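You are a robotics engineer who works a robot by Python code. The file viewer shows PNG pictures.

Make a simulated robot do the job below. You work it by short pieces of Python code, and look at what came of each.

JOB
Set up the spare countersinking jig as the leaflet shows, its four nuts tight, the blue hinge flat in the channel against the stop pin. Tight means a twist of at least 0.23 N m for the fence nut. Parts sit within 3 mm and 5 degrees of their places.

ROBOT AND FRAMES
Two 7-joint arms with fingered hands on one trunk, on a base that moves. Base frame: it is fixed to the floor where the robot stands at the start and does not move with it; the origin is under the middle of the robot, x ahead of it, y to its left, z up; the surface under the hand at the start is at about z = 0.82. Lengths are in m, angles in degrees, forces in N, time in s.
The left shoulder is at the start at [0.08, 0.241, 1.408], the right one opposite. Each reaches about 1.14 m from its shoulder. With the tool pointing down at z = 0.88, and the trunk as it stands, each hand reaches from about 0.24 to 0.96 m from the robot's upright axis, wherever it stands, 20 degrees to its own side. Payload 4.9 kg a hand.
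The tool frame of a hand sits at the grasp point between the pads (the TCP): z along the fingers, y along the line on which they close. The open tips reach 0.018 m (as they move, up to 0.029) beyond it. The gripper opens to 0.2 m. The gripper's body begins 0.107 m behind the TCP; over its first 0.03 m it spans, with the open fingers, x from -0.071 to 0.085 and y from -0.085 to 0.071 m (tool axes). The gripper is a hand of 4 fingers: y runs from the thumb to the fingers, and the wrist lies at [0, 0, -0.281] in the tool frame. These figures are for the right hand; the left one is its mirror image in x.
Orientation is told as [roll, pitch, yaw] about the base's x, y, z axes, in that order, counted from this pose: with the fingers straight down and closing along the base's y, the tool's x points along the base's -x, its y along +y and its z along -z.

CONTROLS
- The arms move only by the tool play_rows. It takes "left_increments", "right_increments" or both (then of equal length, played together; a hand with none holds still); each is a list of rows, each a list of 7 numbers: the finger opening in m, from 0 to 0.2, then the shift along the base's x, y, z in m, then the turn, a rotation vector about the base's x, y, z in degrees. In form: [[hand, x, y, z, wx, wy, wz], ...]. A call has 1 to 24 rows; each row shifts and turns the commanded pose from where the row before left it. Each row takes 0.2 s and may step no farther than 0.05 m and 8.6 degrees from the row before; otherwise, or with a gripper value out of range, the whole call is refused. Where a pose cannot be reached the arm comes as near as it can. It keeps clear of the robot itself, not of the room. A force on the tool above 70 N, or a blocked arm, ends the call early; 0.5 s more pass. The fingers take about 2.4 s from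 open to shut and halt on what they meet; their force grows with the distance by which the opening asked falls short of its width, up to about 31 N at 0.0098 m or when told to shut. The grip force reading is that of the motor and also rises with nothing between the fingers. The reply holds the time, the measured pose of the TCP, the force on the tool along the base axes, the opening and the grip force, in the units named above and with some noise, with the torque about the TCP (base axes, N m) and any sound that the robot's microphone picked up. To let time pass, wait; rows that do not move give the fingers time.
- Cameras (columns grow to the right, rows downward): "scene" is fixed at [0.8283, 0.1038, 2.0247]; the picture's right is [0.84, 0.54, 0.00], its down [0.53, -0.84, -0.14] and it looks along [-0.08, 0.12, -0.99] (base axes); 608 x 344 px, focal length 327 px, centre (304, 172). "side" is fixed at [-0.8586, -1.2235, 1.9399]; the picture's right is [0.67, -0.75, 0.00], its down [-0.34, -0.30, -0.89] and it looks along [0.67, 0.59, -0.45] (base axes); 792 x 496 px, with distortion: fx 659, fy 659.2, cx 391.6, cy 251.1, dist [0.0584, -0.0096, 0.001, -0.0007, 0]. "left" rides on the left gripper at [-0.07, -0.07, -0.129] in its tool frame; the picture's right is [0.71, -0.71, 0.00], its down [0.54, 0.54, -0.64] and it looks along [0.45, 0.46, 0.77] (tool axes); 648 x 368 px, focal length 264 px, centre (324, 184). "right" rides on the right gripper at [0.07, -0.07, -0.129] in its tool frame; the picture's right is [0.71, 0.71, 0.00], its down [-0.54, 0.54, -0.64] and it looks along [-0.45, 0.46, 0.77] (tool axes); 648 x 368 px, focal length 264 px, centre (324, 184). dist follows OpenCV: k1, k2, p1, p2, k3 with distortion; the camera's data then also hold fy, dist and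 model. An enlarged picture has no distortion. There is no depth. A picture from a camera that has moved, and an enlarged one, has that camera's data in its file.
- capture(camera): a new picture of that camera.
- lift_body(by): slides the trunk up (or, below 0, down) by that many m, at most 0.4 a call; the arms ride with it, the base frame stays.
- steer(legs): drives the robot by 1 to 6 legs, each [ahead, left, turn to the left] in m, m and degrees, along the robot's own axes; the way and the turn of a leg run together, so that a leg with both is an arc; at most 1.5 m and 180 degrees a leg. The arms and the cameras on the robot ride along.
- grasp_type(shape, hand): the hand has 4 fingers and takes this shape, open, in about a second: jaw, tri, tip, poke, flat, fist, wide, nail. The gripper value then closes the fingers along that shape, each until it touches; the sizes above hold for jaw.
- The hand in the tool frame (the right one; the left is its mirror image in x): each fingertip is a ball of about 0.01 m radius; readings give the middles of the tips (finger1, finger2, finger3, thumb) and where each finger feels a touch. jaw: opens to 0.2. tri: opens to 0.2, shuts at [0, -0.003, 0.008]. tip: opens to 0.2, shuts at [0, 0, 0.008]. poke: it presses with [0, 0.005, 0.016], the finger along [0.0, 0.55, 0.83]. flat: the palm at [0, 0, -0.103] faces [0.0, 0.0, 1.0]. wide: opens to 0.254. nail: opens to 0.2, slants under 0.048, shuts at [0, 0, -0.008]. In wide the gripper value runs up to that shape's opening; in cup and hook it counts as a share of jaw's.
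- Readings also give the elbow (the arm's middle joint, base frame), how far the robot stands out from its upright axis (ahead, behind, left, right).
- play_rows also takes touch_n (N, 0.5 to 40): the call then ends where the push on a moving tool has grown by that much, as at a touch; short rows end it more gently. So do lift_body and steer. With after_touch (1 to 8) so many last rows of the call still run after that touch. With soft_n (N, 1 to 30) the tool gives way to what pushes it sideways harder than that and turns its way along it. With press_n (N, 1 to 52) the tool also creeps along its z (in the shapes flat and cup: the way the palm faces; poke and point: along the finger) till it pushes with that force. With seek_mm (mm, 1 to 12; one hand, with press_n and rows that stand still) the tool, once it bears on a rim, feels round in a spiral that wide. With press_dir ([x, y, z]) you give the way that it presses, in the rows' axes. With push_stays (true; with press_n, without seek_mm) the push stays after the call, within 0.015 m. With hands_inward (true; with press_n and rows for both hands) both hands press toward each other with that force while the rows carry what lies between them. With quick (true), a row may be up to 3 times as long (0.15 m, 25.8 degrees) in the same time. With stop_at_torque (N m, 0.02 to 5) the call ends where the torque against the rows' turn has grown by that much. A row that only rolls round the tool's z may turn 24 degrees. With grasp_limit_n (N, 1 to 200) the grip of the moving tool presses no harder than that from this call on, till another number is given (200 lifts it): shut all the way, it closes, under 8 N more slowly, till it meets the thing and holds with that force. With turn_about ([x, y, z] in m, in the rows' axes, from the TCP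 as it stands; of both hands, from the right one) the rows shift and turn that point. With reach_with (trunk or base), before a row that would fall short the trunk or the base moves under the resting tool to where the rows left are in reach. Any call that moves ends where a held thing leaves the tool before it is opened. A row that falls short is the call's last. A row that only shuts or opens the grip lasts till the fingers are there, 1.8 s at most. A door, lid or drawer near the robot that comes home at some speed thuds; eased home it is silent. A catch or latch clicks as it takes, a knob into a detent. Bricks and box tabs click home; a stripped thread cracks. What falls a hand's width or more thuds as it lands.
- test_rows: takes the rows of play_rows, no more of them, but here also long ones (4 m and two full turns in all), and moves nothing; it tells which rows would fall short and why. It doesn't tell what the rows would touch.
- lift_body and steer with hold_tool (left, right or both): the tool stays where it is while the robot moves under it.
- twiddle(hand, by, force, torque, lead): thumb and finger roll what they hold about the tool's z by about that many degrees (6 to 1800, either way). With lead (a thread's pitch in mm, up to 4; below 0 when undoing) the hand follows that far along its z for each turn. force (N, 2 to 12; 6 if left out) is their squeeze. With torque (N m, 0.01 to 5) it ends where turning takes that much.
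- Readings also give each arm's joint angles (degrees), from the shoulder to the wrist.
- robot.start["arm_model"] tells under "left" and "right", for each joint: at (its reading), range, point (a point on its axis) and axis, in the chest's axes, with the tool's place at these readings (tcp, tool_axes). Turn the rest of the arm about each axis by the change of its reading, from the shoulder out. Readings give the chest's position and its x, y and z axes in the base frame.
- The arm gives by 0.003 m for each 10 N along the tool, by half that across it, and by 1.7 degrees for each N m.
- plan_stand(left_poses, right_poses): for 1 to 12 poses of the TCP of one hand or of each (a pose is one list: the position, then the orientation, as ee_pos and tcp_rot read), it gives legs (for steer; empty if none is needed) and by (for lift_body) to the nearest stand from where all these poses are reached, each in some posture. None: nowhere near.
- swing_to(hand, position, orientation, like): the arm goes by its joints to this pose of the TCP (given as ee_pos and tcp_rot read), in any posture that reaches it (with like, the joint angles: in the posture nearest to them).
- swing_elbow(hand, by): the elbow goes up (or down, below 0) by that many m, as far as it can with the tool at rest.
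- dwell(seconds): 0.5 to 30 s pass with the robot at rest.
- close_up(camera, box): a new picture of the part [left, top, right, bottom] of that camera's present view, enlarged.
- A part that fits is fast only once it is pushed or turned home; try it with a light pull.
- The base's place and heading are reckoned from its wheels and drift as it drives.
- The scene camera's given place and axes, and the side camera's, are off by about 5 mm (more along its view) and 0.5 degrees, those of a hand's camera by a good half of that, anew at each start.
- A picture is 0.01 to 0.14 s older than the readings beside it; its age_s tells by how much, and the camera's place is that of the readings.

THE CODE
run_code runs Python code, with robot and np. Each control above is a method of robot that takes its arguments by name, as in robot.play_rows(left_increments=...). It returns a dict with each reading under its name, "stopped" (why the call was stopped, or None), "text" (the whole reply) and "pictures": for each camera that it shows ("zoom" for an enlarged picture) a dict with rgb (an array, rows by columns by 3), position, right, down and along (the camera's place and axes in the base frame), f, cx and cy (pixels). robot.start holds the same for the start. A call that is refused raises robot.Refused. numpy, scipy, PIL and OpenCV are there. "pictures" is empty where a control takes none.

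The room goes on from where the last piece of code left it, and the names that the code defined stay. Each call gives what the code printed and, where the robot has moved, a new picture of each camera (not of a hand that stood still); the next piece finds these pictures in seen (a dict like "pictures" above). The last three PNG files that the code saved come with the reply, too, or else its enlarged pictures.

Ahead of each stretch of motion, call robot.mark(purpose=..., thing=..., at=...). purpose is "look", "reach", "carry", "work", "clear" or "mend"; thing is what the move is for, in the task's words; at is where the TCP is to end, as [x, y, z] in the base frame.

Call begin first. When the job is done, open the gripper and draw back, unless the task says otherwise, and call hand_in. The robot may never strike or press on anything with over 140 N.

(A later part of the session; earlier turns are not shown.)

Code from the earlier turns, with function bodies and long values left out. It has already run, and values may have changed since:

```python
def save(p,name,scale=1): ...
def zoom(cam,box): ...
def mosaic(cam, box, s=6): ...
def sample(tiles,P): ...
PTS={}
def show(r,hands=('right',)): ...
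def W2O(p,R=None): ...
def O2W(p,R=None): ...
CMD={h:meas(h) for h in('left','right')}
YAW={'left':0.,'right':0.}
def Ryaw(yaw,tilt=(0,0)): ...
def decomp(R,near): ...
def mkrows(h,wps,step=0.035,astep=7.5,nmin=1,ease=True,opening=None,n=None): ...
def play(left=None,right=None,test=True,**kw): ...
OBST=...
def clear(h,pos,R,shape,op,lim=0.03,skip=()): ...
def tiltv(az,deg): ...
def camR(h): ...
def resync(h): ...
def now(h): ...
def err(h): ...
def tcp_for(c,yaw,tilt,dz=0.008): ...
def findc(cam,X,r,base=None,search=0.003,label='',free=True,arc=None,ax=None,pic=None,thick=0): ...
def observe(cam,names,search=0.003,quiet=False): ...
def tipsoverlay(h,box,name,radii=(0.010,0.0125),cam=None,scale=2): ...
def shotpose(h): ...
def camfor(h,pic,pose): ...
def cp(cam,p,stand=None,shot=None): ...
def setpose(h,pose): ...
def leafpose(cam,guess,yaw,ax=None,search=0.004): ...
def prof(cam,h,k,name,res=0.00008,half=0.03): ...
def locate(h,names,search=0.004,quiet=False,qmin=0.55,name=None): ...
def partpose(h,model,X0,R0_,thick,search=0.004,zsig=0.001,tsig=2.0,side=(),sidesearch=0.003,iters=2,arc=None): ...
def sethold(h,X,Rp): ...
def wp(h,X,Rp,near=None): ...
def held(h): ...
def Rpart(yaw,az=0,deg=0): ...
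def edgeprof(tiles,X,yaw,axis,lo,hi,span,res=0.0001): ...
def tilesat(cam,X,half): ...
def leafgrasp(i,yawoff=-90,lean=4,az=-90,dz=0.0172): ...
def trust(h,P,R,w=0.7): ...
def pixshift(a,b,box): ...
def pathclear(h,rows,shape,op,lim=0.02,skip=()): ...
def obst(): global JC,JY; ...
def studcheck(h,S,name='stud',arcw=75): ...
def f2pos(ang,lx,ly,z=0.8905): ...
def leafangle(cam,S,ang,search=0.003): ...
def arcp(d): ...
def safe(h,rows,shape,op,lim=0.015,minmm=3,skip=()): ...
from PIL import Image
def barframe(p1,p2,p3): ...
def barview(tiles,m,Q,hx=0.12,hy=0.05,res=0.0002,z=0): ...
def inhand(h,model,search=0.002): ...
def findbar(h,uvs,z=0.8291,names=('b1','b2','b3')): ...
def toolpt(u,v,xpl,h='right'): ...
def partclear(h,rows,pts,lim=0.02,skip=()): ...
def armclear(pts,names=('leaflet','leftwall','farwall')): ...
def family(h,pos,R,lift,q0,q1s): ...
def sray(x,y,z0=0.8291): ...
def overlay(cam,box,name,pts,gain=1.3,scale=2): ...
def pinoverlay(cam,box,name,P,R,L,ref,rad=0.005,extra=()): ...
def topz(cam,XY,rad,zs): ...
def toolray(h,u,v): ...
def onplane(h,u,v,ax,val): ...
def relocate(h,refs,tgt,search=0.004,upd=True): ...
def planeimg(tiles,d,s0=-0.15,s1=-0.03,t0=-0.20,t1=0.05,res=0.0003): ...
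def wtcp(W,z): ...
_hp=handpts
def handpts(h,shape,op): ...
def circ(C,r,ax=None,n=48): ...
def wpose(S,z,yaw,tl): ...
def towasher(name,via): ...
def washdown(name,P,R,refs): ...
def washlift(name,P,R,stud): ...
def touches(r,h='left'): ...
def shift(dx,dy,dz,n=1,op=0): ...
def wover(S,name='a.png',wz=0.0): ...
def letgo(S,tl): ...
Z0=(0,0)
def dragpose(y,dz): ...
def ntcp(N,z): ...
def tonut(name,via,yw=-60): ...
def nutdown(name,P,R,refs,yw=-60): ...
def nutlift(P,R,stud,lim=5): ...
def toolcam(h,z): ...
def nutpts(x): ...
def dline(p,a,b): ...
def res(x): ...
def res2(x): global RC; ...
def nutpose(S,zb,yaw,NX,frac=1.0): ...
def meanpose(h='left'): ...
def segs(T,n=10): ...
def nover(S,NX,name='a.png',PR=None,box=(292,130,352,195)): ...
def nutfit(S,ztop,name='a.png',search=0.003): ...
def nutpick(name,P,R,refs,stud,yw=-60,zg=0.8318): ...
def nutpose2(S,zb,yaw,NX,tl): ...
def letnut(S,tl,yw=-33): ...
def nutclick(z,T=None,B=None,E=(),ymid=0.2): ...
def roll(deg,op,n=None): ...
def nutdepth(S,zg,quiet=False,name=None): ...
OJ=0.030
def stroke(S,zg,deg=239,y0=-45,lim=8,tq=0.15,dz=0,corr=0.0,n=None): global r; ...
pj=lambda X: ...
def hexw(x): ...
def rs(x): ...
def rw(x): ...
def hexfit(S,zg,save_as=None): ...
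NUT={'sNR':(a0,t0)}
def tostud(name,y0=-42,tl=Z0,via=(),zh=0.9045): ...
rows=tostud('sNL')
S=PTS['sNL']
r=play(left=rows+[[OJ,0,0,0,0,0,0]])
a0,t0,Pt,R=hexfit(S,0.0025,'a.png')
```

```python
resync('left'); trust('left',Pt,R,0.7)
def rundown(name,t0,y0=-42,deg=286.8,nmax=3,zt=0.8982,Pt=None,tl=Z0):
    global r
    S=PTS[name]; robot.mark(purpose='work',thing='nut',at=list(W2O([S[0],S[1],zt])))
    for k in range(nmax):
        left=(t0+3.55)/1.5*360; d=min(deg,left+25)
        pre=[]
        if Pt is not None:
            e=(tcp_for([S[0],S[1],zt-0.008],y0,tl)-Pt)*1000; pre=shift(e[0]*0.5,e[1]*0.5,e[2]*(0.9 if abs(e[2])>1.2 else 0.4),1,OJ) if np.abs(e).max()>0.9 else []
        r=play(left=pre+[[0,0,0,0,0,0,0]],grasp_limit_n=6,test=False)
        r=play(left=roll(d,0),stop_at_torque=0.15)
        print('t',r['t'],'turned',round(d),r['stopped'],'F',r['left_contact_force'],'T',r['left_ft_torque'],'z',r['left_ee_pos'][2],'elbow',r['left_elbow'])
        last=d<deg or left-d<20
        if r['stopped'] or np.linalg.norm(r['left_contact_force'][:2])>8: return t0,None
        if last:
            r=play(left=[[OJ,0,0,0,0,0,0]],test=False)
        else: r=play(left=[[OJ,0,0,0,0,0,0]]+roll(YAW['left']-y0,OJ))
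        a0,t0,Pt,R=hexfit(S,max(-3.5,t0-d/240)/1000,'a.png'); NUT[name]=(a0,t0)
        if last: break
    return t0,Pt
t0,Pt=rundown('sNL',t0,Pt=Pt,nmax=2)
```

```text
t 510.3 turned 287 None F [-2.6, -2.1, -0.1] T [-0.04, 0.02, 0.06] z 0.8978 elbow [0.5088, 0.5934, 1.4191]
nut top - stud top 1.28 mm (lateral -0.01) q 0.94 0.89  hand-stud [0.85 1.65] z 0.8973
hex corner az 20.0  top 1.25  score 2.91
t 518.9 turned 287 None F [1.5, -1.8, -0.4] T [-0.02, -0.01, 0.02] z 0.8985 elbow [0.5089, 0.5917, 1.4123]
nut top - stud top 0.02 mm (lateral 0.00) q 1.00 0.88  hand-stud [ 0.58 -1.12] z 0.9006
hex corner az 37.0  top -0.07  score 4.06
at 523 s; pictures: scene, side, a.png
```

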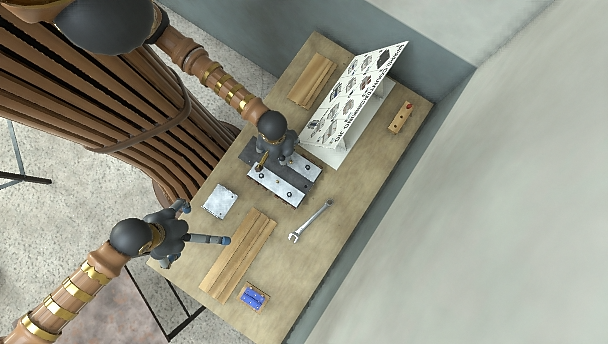

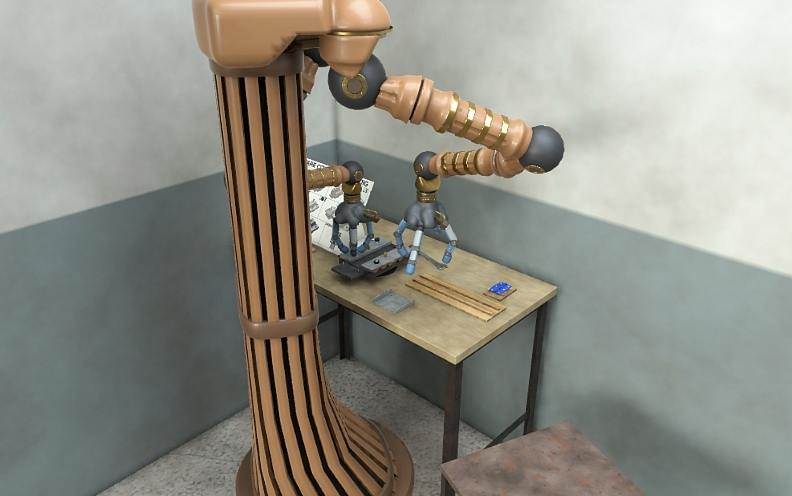

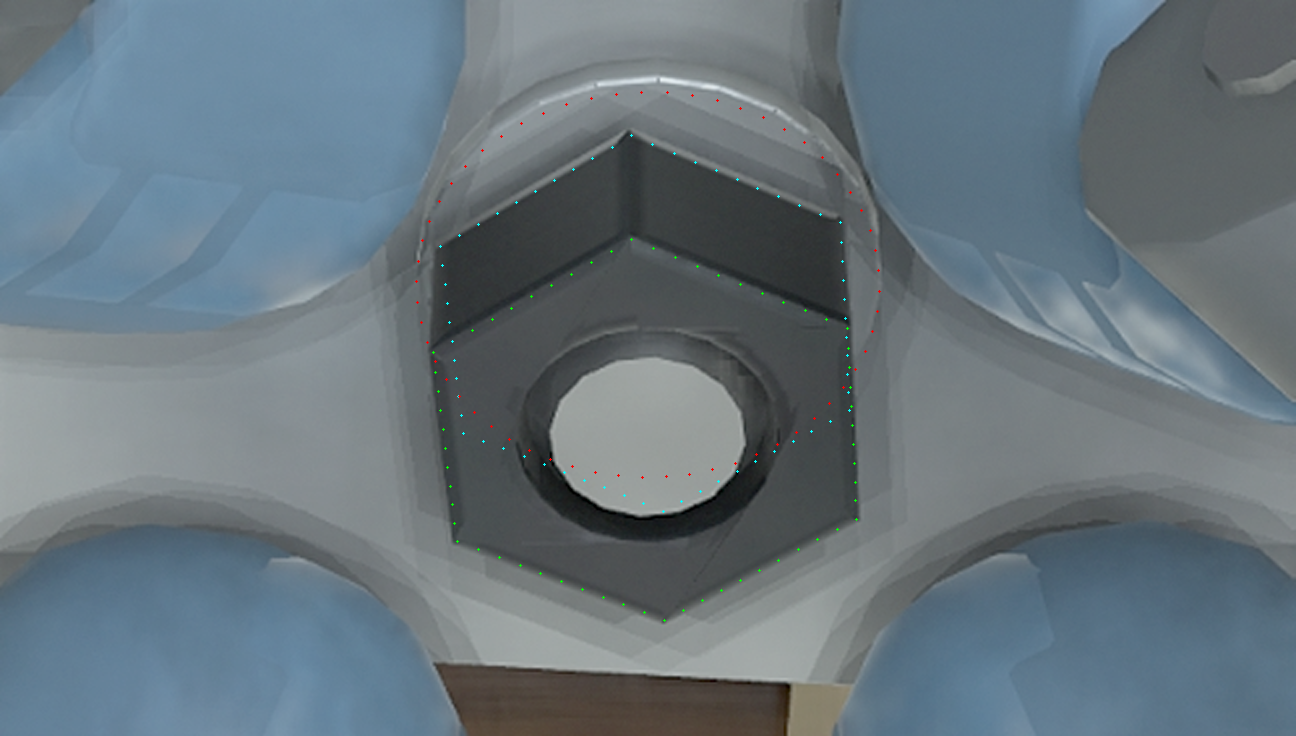

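```python
def rundown(name,t0,y0=-42,deg=286.8,nmax=3,pre=(),zt=0.8982):
    global r
    S=PTS[name]; robot.mark(purpose='work',thing='nut',at=list(W2O([S[0],S[1],zt]))); pre=list(pre); Pt=None
    for k in range(nmax):
        left=(t0+3.55)/1.5*360; d=min(deg,left+30)
        r=play(left=pre+[[0,0,0,0,0,0,0]],grasp_limit_n=6,test=False); pre=[]
        r=play(left=roll(d,0),stop_at_torque=0.15)
        print('t',r['t'],'turned',round(d),r['stopped'],'F',r['left_contact_force'],'T',r['left_ft_torque'],'z',r['left_ee_pos'][2],'elbow',r['left_elbow'])
        last=d<deg or left-d<15
        if r['stopped'] or np.linalg.norm(r['left_contact_force'][:2])>8: return t0,None
        if last: r=play(left=[[OJ,0,0,0,0,0,0]],test=False)
        else: r=play(left=[[OJ,0,0,0,0,0,0]]+roll(YAW['left']-y0,OJ))
        a0,t0,Pt,R=hexfit(S,max(-3.5,t0-d/240)/1000,'a.png'); NUT[name]=(a0,t0)
        if last: break
    return t0,Pt
t0,Pt=rundown('sNL',t0,nmax=3,pre=shift(0,0.3,-0.6,1,OJ)); print(YAW)
```

```text
t 527.7 turned 287 None F [1.3, -1.9, 1.5] T [0.03, -0.07, 0.06] z 0.8978 elbow [0.5093, 0.5916, 1.4146]
nut top - stud top 0.66 mm (lateral 1.35) q 1.00 0.42  hand-stud [0.51 0.79] z 0.8978
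hex corner az 51.5  top -1.27  score 3.79
t 536.6 turned 287 None F [-0.2, -1.8, -0.5] T [-0.01, 0.0, 0.0] z 0.8979 elbow [0.5117, 0.5953, 1.4174]
nut top - stud top -2.38 mm (lateral 0.00) q 1.00 0.68  hand-stud [0.52 0.03] z 0.8974
hex corner az 9.0  top -2.39  score 3.79
t 545.4 turned 287 None F [2.9, -0.6, 10.1] T [0.01, -0.07, 0.07] z 0.9026 elbow [0.5116, 0.5977, 1.4208]
nut top - stud top -2.64 mm (lateral -0.10) q 0.96 0.47  hand-stud [1.62 0.03] z 0.9026
hex corner az 45.5  top -3.50  score 4.06
{'left': np.float64(-328.8000000000004), 'right': np.float64(22.000000000000007)}
at 547 s; pictures: scene, left, side, a.png
```

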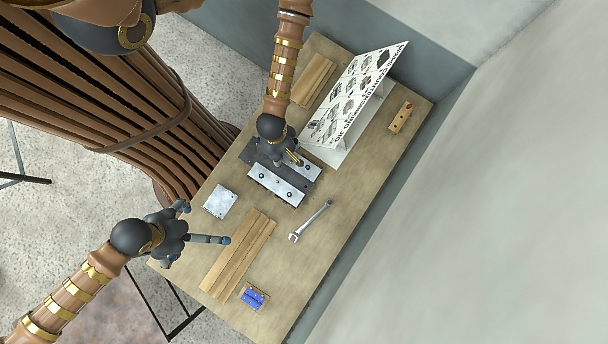

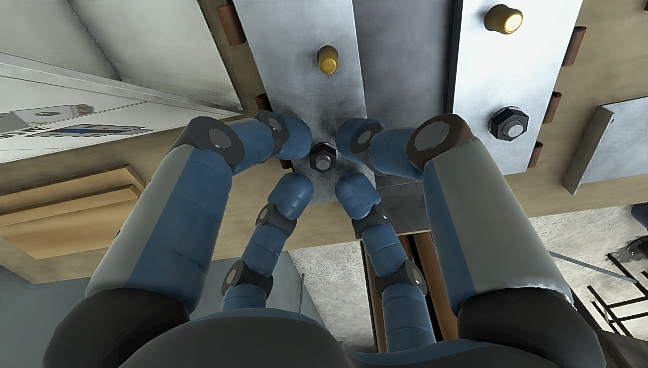

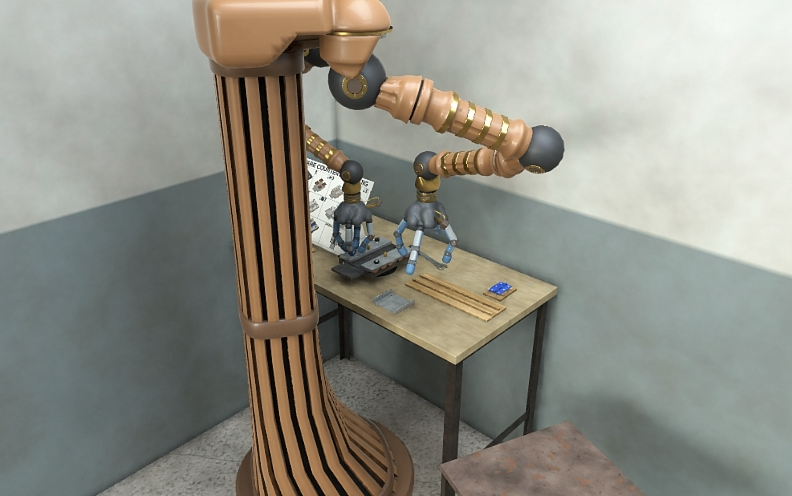

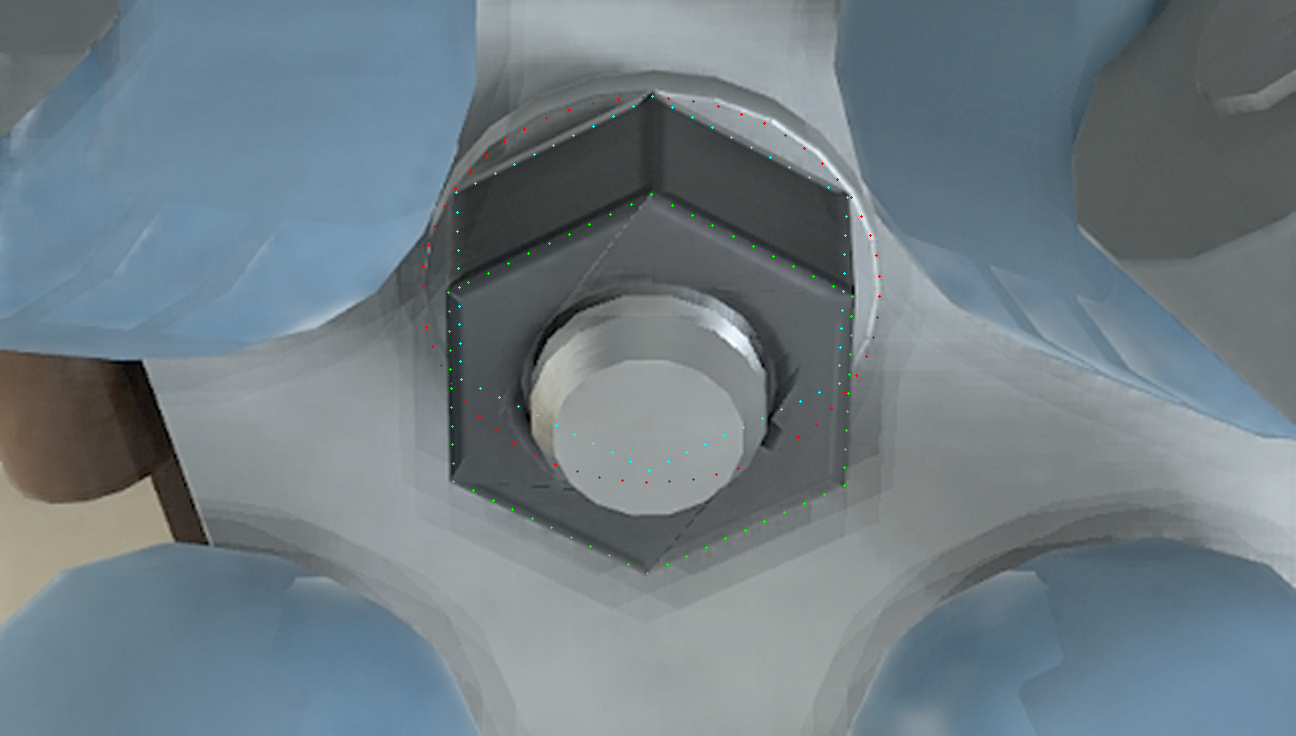

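```python
robot.mark(purpose='clear',thing='nut',at=list(W2O([S[0],S[1],0.921])))
r=play(left=roll(-215,OJ))
S=PTS['sFR']
rows=tostud('sFR',y0=-42,zh=0.9015)
for yw in range(-42,-335,-15):
    c=clear('left',np.array([S[0],S[1],0.898]),Ryaw(yw),'jaw',OJ,0.010,skip=('sFR','barR','leaves','jig'))
    if c: print(yw,c)
r=play(left=rows+[[OJ,0,0,0,0,0,0]]); show(r,('left',))
a0,t0,Pt,R=hexfit(S,0.0025,'a.png')
print(robot.test_rows(left_increments=roll(286.8,OJ))['text'][:200])
```

```text
12
{('barL', 'tip'): (3.6, 0), ('sNL', 'tip'): (6.3, 0), ('leaves', 'tip'): (7.0, 11), ('dL', 'tip'): (8.8, 4), ('sFR', 'tip'): (5.7, 11), ('barR', 'tip'): (3.3, 11)}
t 552.0 stopped: None
  left pos [0.744, 0.1528, 0.9009] rot [-0.5, -0.2, -42.5] F [0.7, -0.2, 0.0] T [-0.03, 0.01, 0.0] open 0.0304 grip 0.1
   q [16.4, -20.3, 5.8, 114.3, 2.5, -94.0, 59.6] elbow [0.335, 0.2417, 1.1937] chest [0.2482, 0.0457, 1.6278]
   tips [[-0.025, 0.0, 0.0076], [-0.0003, 0.0232, 0.0077], [0.0246, -0.0006, 0.0083], [0.0001, -0.0252, 0.0084]]
   > left joints allow a turn about the tool's z of: [310.0, 0.0]
nut top - stud top 2.46 mm (lateral 0.02) q 1.00 0.82  hand-stud [1.73 0.57] z 0.8995
hex corner az 27.0  top 2.62  score 4.48
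every row is in reach
left fingertips at the last pose, as now bent (base frame): [[0.764, 0.166, 0.894], [0.73, 0.174, 0.894], [0.721, 0.141, 0.893], [0.755, 0.132, 0.894]]
at 552 s; pictures: scene, left, side, a.png
```

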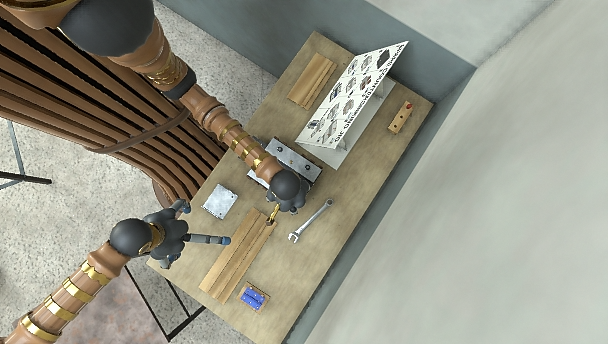

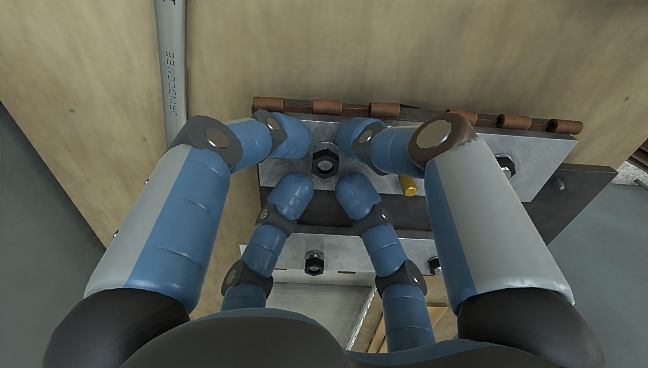

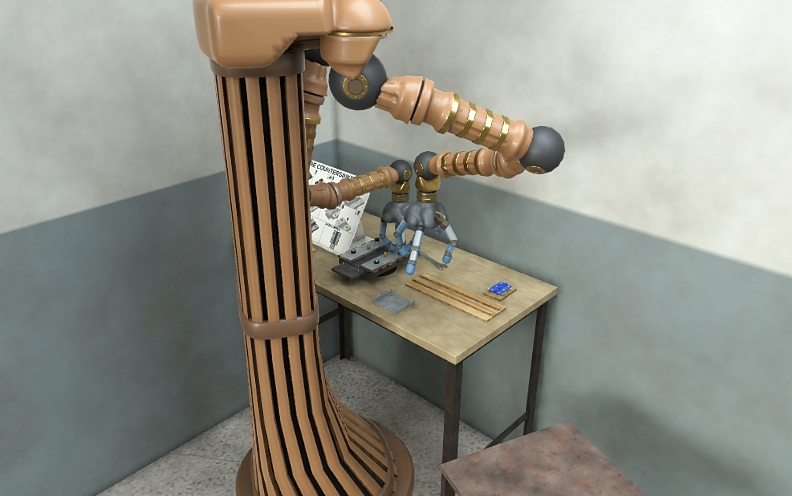

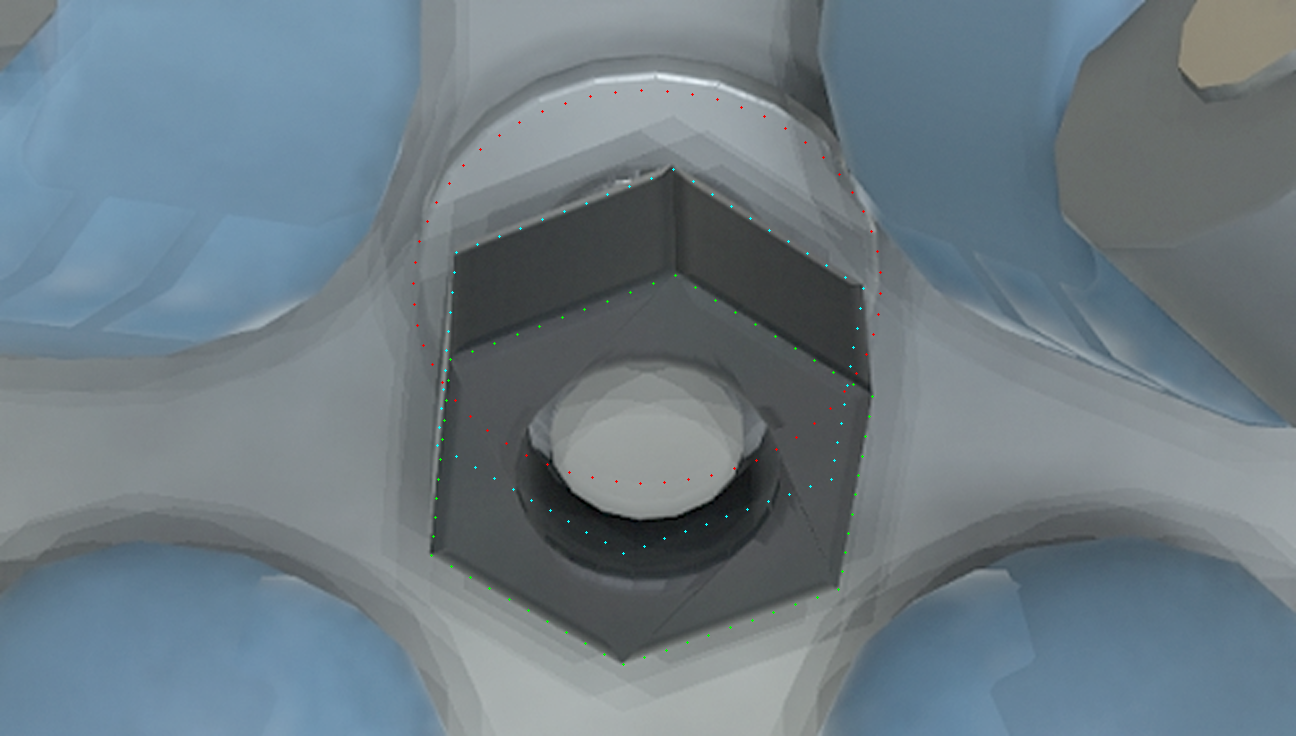

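```python
t0,Pt=rundown('sFR',2.5,deg=298,nmax=2,pre=shift(-1.5,-0.2,-2.2,2,OJ))
```

```text
t 557.0 turned 298 None F [1.7, -2.8, -1.0] T [-0.07, -0.01, 0.04] z 0.8978 elbow [0.6382, 0.5104, 1.363]
nut top - stud top 1.12 mm (lateral 0.04) q 1.00 0.85  hand-stud [-1.13 -0.13] z 0.8991
hex corner az 34.5  top 1.26  score 4.56
t 565.5 turned 298 None F [0.0, -2.8, -0.3] T [0.02, 0.0, 0.02] z 0.8982 elbow [0.6359, 0.5081, 1.3631]
nut top - stud top 0.02 mm (lateral 0.02) q 1.00 0.64  hand-stud [-1.39 -0.41] z 0.8993
hex corner az 36.0  top 0.02  score 4.52
at 570 s; pictures: scene, left, side, a.png
```

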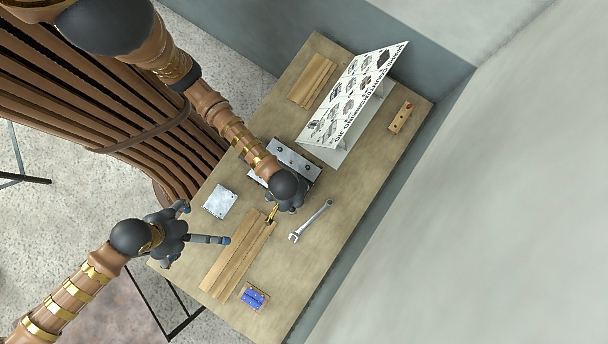

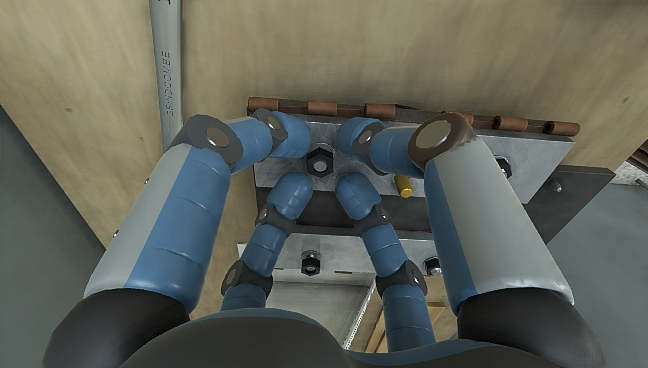

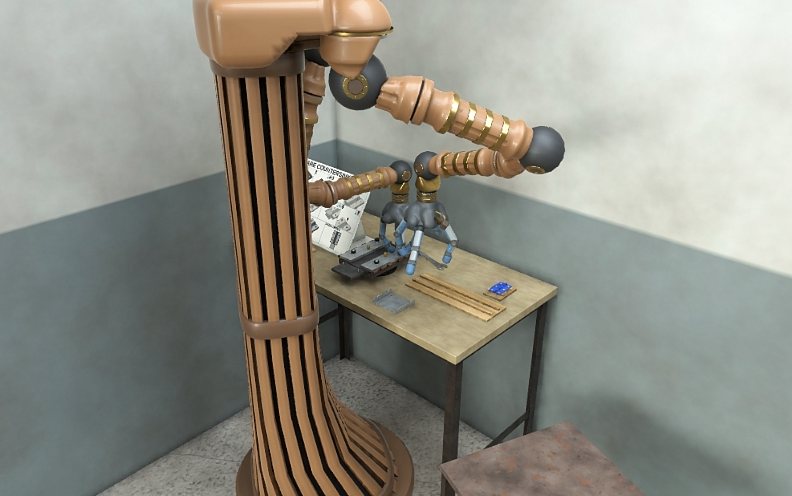

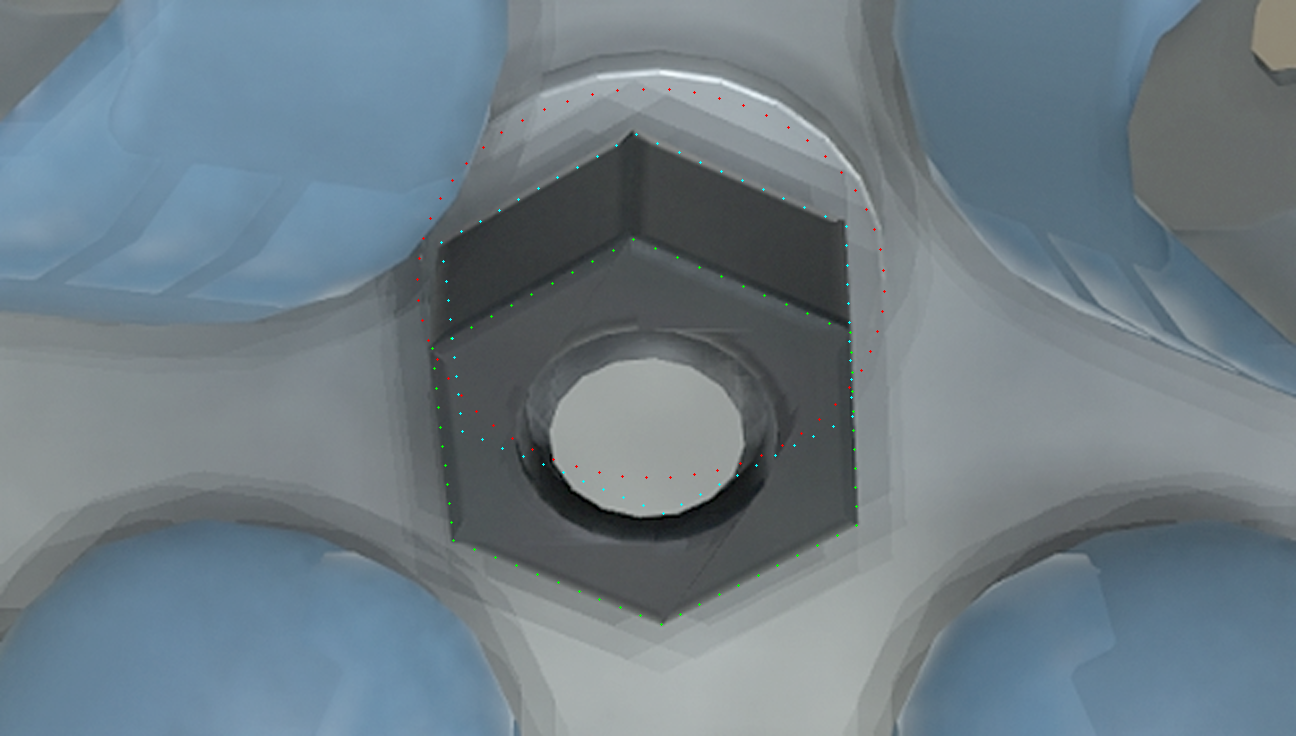

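```python
t0,Pt=rundown('sFR',t0,deg=298,nmax=3,pre=shift(0.6,0,-0.6,1,OJ)); print(YAW)
S=PTS['sFL']
for lean in(5,6,7,8):
    tl=tiltv(-90,lean); bad=[]
    for yw in range(-25,-215,-5):
        c=clear('left',tcp_for([S[0],S[1],0.8915],yw,tl),Ryaw(yw,tl),'jaw',OJ,0.03,skip=('sFL','barL','leaves','jig','dL','barR'))
        bad.append((yw,c[0][1:] if c else None))
    print(lean,[b for b in bad if b[1] and b[1][1]<6])
```

```text
t 574.1 turned 298 None F [1.9, -2.1, -0.9] T [-0.02, -0.03, 0.0] z 0.8998 elbow [0.6343, 0.511, 1.3593]
nut top - stud top 1.26 mm (lateral 1.10) q 1.00 0.45  hand-stud [-0.41 -0.54] z 0.8992
hex corner az 36.0  top -1.35  score 4.46
t 582.5 turned 298 None F [-0.6, -1.5, 3.3] T [-0.02, 0.03, 0.01] z 0.8994 elbow [0.6366, 0.5116, 1.361]
nut top - stud top -2.54 mm (lateral -0.04) q 0.93 0.85  hand-stud [-0.52  0.22] z 0.8991
hex corner az 37.5  top -2.53  score 4.48
t 590.8 turned 276 None F [-0.4, -0.7, 11.0] T [-0.02, 0.04, 0.05] z 0.9018 elbow [0.5846, 0.5087, 1.3306]
nut top - stud top -2.57 mm (lateral 0.05) q 0.90 0.45  hand-stud [-0.9   1.59] z 0.902
hex corner az 25.0  top -3.56  score 4.47
{'left': np.float64(-317.6000000000001), 'right': np.float64(22.000000000000007)}
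5 [(-25, ('palm', 3.1)), (-30, ('palm', 3.3)), (-35, ('palm', 3.1)), (-40, ('palm', 3.1)), (-45, ('palm', 3.3)), (-50, ('palm', 3.1)), (-55, ('finger', 0.5)), (-60, ('finger', -4.6)), (-65, ('finger', -8.6)), (-70, ('finger', -11.0)), (-75, ('finger', -9.9)), (-80, ('finger', -7.9)), (-85, ('finger', -5.5)), (-90, ('finger', -3.2)), (-95, ('finger', -0.5)), (-100, ('finger', 2.6)), (-105, ('palm', 3.3)), (-110, ('palm', 3.1)), (-115, ('palm', 3.1)), (-120, ('palm', 3.3)), (-125, ('palm', 3.1)), (-130, ('palm', 3.1)), (-135, ('palm', 3.3)), (-140, ('palm', 3.1)), (-145, ('finger', 0.5)), (-150, ('finger', -4.6)), (-155, ('finger', -8.6)), (-160, ('finger', -11.0)), (-165, ('finger', -9.9)), (-170, ('finger', -7.9)), (-175, ('finger', -5.5)), (-180, ('finger', -3.2)), (-185, ('finger', -0.5)), (-190, ('finger', 2.6)), (-195, ('palm', 3.3)), (-200, ('palm', 3.1)), (-205, ('palm', 3.1)), (-210, ('palm', 3.3))]
6 [(-25, ('palm', 5.3)), (-30, ('palm', 5.4)), (-35, ('palm', 5.2)), (-40, ('palm', 5.3)), (-45, ('palm', 5.4)), (-50, ('palm', 5.2)), (-55, ('finger', 1.6)), (-60, ('finger', -3.5)), (-65, ('finger', -7.5)), (-70, ('finger', -9.9)), (-75, ('finger', -9.2)), (-80, ('finger', -7.3)), (-85, ('finger', -5.0)), (-90, ('finger', -2.4)), (-95, ('finger', 0.7)), (-100, ('finger', 3.9)), (-105, ('palm', 5.4)), (-110, ('palm', 5.2)), (-115, ('palm', 5.3)), (-120, ('palm', 5.4)), (-125, ('palm', 5.2)), (-130, ('palm', 5.3)), (-135, ('palm', 5.4)), (-140, ('palm', 5.2)), (-145, ('finger', 1.6)), (-150, ('finger', -3.5)), (-155, ('finger', -7.5)), (-160, ('finger', -9.9)), (-165, ('finger', -9.2)), (-170, ('finger', -7.3)), (-175, ('finger', -5.0)), (-180, ('finger', -2.4)), (-185, ('finger', 0.7)), (-190, ('finger', 3.9)), (-195, ('palm', 5.4)), (-200, ('palm', 5.2)), (-205, ('palm',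 5.3)), (-210, ('palm', 5.4))]
7 [(-55, ('finger', 2.7)), (-60, ('finger', -2.3)), (-65, ('finger', -6.4)), (-70, ('finger', -8.9)), (-75, ('finger', -9.2)), (-80, ('finger', -6.9)), (-85, ('finger', -4.3)), (-90, ('finger', -1.4)), (-95, ('finger', 1.8)), (-100, ('finger', 4.9)), (-145, ('finger', 2.7)), (-150, ('finger', -2.3)), (-155, ('finger', -6.4)), (-160, ('finger', -8.9)), (-165, ('finger', -9.2)), (-170, ('finger', -6.9)), (-175, ('finger', -4.3)), (-180, ('finger', -1.4)), (-185, ('finger', 1.8)), (-190, ('finger', 4.9))]
8 [(-55, ('finger', 3.8)), (-60, ('finger', -1.2)), (-65, ('finger', -5.3)), (-70, ('finger', -7.8)), (-75, ('finger', -8.8)), (-80, ('finger', -6.3)), (-85, ('finger', -3.4)), (-90, ('finger', -0.4)), (-95, ('finger', 2.6)), (-145, ('finger', 3.8)), (-150, ('finger', -1.2)), (-155, ('finger', -5.3)), (-160, ('finger', -7.8)), (-165, ('finger', -8.8)), (-170, ('finger', -6.3)), (-175, ('finger', -3.4)), (-180, ('finger', -0.4)), (-185, ('finger', 2.6))]
at 593 s; pictures: scene, left, side, a.png
```

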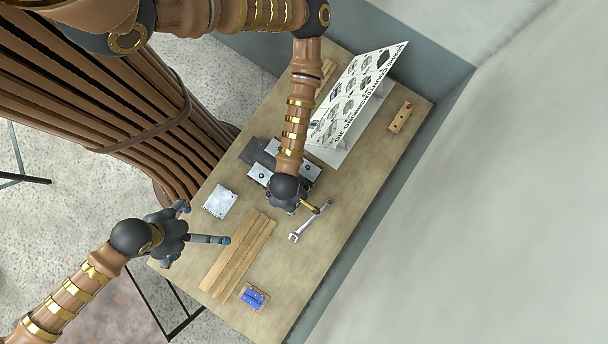

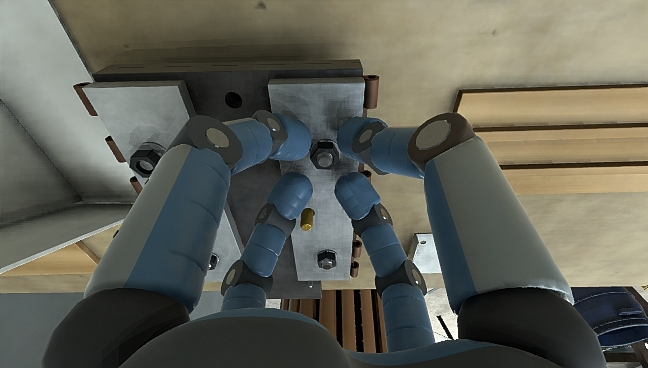

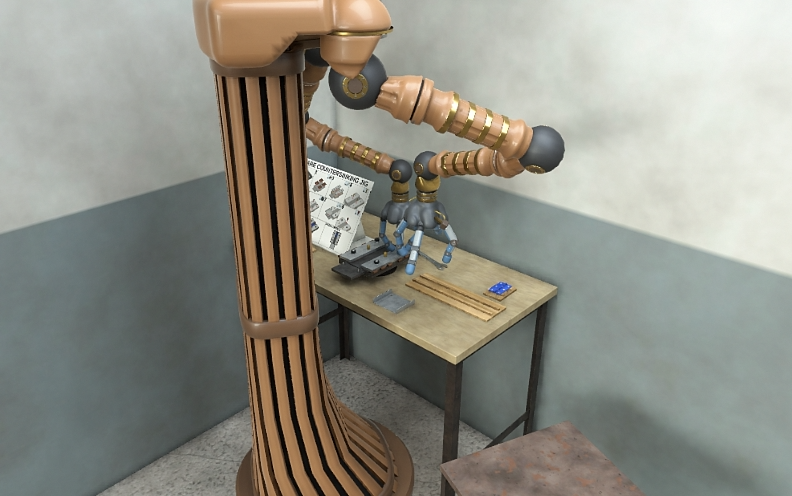

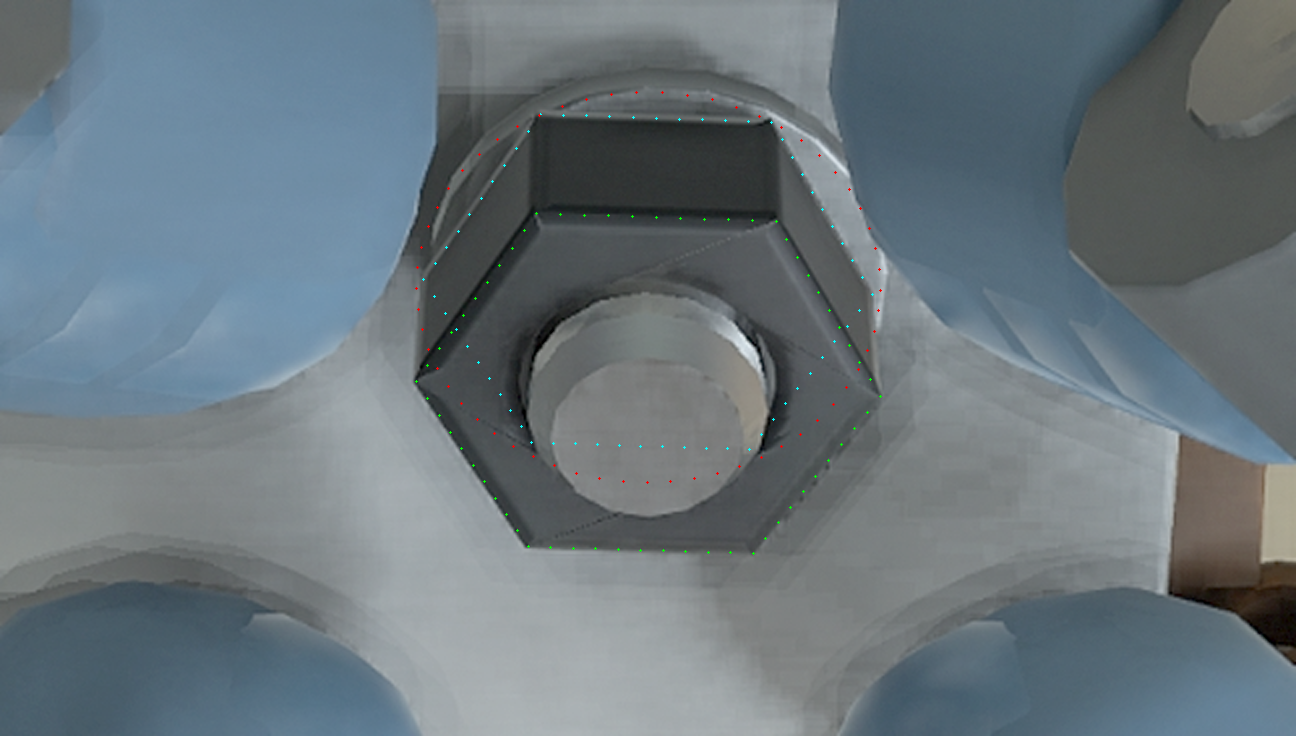

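```python
c,A,hh=OBST['leaflet']
tiles=[cp('scene',t) for t in mosaic('scene',(285,115,375,165),6)]
res_=0.0003; s_=np.arange(0.16,-0.16,-res_); t_=np.arange(-0.17,-0.23,-res_); S_,T_=np.meshgrid(s_,t_,indexing='ij')
X=c+S_[...,None]*A[:,0]+T_[...,None]*A[:,1]+0.003*A[:,2]
im=sample(tiles,X); Image.fromarray(np.rot90(im).astype(np.uint8)).save('a.png')
for s0 in(-0.12,-0.06,0,0.06,0.12):
    i=int((0.16-s0)/res_); g=im[i-15:i+15].mean((0,2)); d=np.diff(g); j=np.argmin(d[110:])+110
    print(s0,'edge t',round(t_[j]-res_/2,4),np.round(X[i,j],4),np.round(d[j-3:j+4],0))
```

```text
-0.12 edge t -0.2148 [0.6574 0.3298 0.8527] [ 1.  0. -0. -0.  0.  0.  0.]
-0.06 edge t -0.2034 [0.6873 0.3405 0.9049] [-0. -0. -4. -5. -4. -2. -0.]
0 edge t -0.2103 [0.7168 0.3328 0.9571] [  5.   6.  -6. -20. -18.  -8.   1.]
0.06 edge t -0.2109 [0.7464 0.3314 1.0092] [  5.   4.  -8. -17. -12.  -4.   4.]
0.12 edge t -0.2115 [0.776  0.33   1.0614] [  4.   4. -10. -20. -11.  -5.   2.]
at 593 s; pictures: a.png
```

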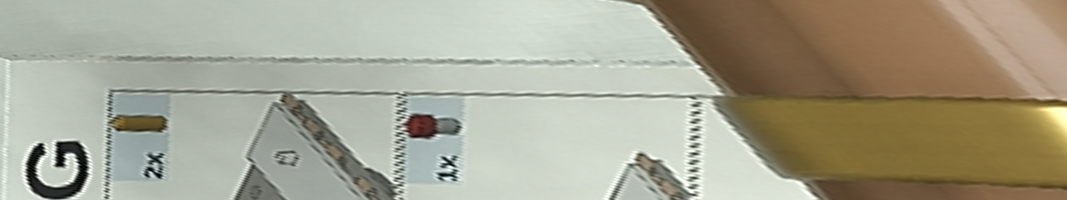

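```python
_hp2=handpts
def handpts(h,shape,op):
    if shape=='jw':
        a=_hp(h,'jaw',op); a=a[a[:,4]>=3]; t=op/2+0.010
        J=np.array([[0.052,-0.103,0.0175],[t+0.0372,-0.047,0.018],[t+0.0123,-0.014,0.0165],[t,0.008,0.010]]); pts=[]
        for i in range(3):
            for u in np.linspace(0,1,9):
                q=J[i]*(1-u)+J[i+1]*u
                for d in((1,0),(-1,0),(0,1),(0,-1)): pts.append([q[0]*d[0],q[0]*d[1],q[1],q[2],2 if i<2 else 0])
        return np.vstack([a,pts])
    return _hp2(h,shape,op)
S=PTS['sFL']; SK=('sFL','barL','leaves','jig','barR')
for az in(-90,-75):
  for lean in(7,8,9):
    tl=tiltv(az,lean); out=[]
    for op,off in((0.014,[0,0,0]),(0.024,[0,0,0]),(0.024,[0,-0.007,0.009])):
        w=[(c[0][2],yw,c[0][1]) for yw in range(-35,-201,-5) for c in [clear('left',tcp_for(np.array([S[0],S[1],0.8915])+off,yw,tl),Ryaw(yw,tl),'jw',op,0.03,skip=SK)] if c]
        out.append(min(w))
    print(az,lean,out)
tl=tiltv(-80,8)
for yw in range(-195,-260,-5): print(yw,[c for c in clear('left',tcp_for([S[0],S[1],0.8915],yw,tl),Ryaw(yw,tl),'jw',0.014,0.04,skip=SK) if c[1]=='camera'])
```

```text
-90 7 [(0.5, -165, 'finger'), (-4.5, -165, 'finger'), (0.8, -170, 'finger')]
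-90 8 [(1.3, -165, 'finger'), (-3.7, -165, 'finger'), (1.7, -170, 'finger')]
-90 9 [(2.2, -165, 'finger'), (-2.8, -165, 'finger'), (2.7, -170, 'finger')]
-75 7 [(0.7, -165, 'finger'), (-4.2, -160, 'finger'), (1.0, -165, 'finger')]
-75 8 [(1.7, -165, 'finger'), (-3.2, -165, 'finger'), (2.0, -170, 'finger')]
-75 9 [(2.6, -165, 'finger'), (-2.3, -165, 'finger'), (2.9, -170, 'finger')]
-195 [('leaflet', 'camera', 36.8)]
-200 [('leaflet', 'camera', 30.4)]
-205 [('leaflet', 'camera', 23.6)]
-210 [('leaflet', 'camera', 16.6)]
-215 [('leaflet', 'camera', 9.4)]
-220 [('leaflet', 'camera', 1.9)]
-225 [('leaflet', 'camera', -5.6)]
-230 [('leaflet', 'camera', -13.3)]
-235 [('leaflet', 'camera', -20.9)]
-240 [('leaflet', 'camera', -19.5)]
-245 [('leaflet', 'camera', -12.0)]
-250 [('leaflet', 'camera', -4.7)]
-255 [('leaflet', 'camera', 2.4)]
at 593 s; pictures: none, as the robot has not moved
```

```python
robot.mark(purpose='clear',thing='nut',at=list(W2O([PTS['sFR'][0],PTS['sFR'][1],0.921])))
r=play(left=roll(-215,OJ))
TLF=tiltv(-75,9); YF=-36; OF=0.026
def flpose(dz=0,dy=0,zb=0.8922): return tcp_for([S[0],S[1]+dy,zb+dz],YF,TLF)
p0=O2W(*CMD['left'])[0]; ya=YAW['left']
robot.mark(purpose='reach',thing='nut',at=list(W2O(flpose())))
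rows=mkrows('left',[((p0[0],p0[1],0.921),ya+12,Z0,OJ),((0.742,0.215,0.928),-52,tiltv(-75,6),OF),(flpose(0.022,-0.006),YF,TLF,OF),(flpose(0.004),YF,TLF,OF)],step=0.025,astep=8.3,ease='soft')
print(len(rows),pathclear('left',rows,'jw',None,0.012))
r=play(left=rows+[[OF,0,0,0,0,0,0]]); show(r,('left',))
a0,t0,Pt,R=hexfit(S,0.0025,'a.png'); print('target',flpose(0.004),'is',Pt)
print(robot.test_rows(left_increments=roll(175,OF))['text'][:200])
```

```text
15 {('barR', 'tip'): (5.6, 0), ('sFR', 'tip'): (8.8, 0), ('leaves', 'tip'): (9.3, 0), ('dR', 'tip'): (11.4, 0), ('dR', 'finger'): (11.6, 0), ('sFL', 'tip'): (6.2, 14), ('barL', 'tip'): (5.7, 14), ('leaflet', 'palm'): (10.9, 14)}
t 598.7 stopped: None
  left pos [0.747, 0.2684, 0.9054] rot [5.6, 6.6, -36.3] F [0.0, -0.9, 1.3] T [0.01, 0.04, 0.0] open 0.027 grip 0.1
   q [10.3, -20.5, 19.5, 113.6, -1.5, -96.8, 58.4] elbow [0.3406, 0.2622, 1.1945] chest [0.2492, 0.0472, 1.6275]
   tips [[-0.0231, 0.001, 0.0081], [0.0, 0.0241, 0.0076], [0.0223, -0.0004, 0.0077], [0.0004, -0.0226, 0.0078]]
   > left joints allow a turn about the tool's z of: [300.0, -130.0]
nut top - stud top 2.47 mm (lateral 0.01) q 1.00 0.57  hand-stud [ 0.27 -1.43] z 0.9045
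hex corner az 27.0  top 2.31  score 4.18
target [0.744  0.2694 0.9041] is [0.7439 0.2692 0.9045]
every row is in reach
left fingertips at the last pose, as now bent (base frame): [[0.727, 0.281, 0.899], [0.734, 0.249, 0.894], [0.767, 0.258, 0.894], [0.759, 0.289, 0.899]]
at 599 s; pictures: scene, left, side, a.png
```

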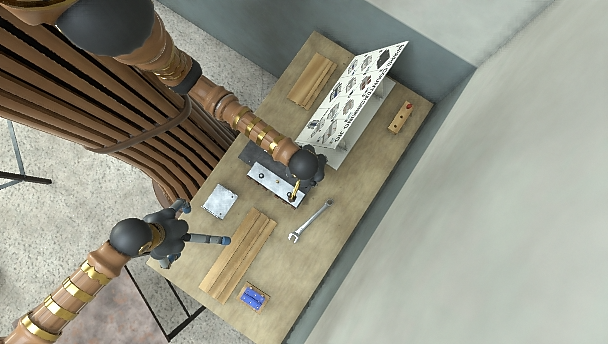

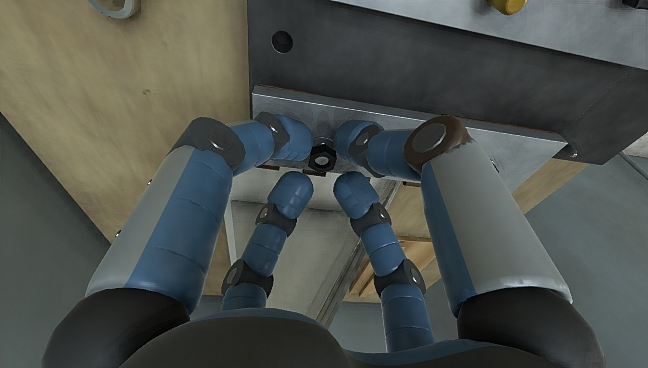

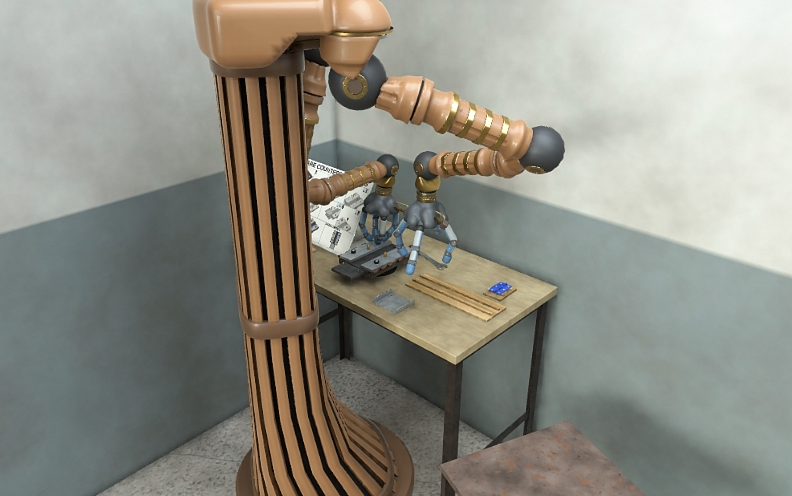

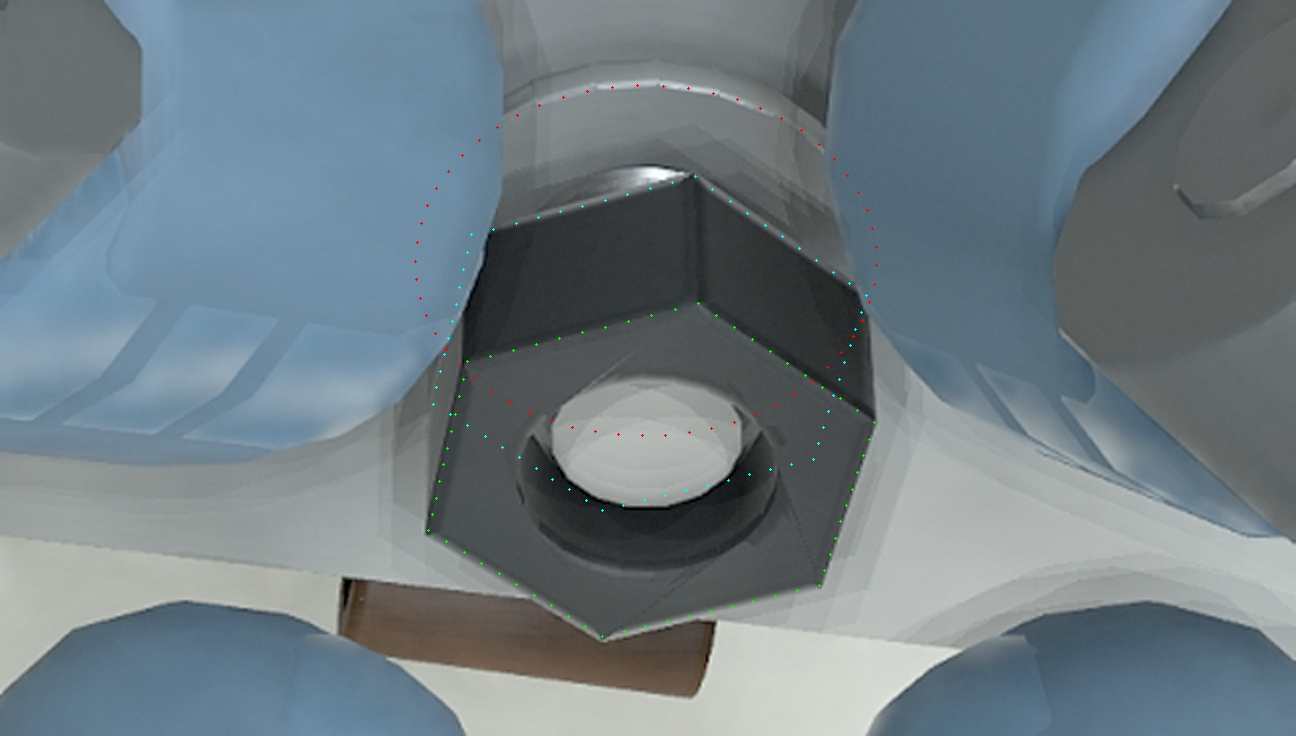

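```python
robot.mark(purpose='work',thing='nut',at=list(W2O(flpose())))
OG=0.011
r=play(left=shift(0,0,-4.2,2,OF)+[[OG,0,0,0,0,0,0]],grasp_limit_n=6); print(r['left_contact_force'],r['left_finger_force'],r['left_fingertips'],touches(r))
r=play(left=roll(170,OG,10),stop_at_torque=0.09); show(r,('left',))
save(zoom('scene',(275,125,345,190)),'a.png',1.5)
```

```text
[1.5, -0.9, -0.3] 4.5 [[-0.0186, 0.0, 0.008], [-0.001, 0.0172, 0.0068], [0.0176, 0.0007, 0.0067], [0.0, -0.0168, 0.0073]] [[-0.0108, 0.0011, 0.0069], [-0.0015, 0.0088, 0.0072], [0.0093, 0.0002, 0.0082], [0.0006, -0.0086, 0.0083]]
t 603.3 stopped: None
  left pos [0.7482, 0.2685, 0.9007] rot [-7.0, -5.9, 153.6] F [1.9, -2.6, -0.7] T [-0.07, -0.03, 0.05] open 0.0169 grip 5.4
   q [-40.7, -36.2, 44.1, 112.8, 18.1, -92.4, -82.1] elbow [0.4074, 0.4427, 1.25] chest [0.2496, 0.0472, 1.6277]
   tips [[-0.0168, -0.0007, 0.0067], [-0.001, 0.0172, 0.0068], [0.0176, 0.0007, 0.0067], [0.0, -0.0166, 0.0073]]
   > left_touch: [[-0.0102, 0.0025, 0.0068], [0.0002, 0.0096, 0.0069], [0.0101, -0.0007, 0.0068], [0.0006, -0.008, 0.0073]]
   > left joints allow a turn about the tool's z of: [130.0, -300.0]
at 603 s; pictures: scene, left, side, a.png
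```

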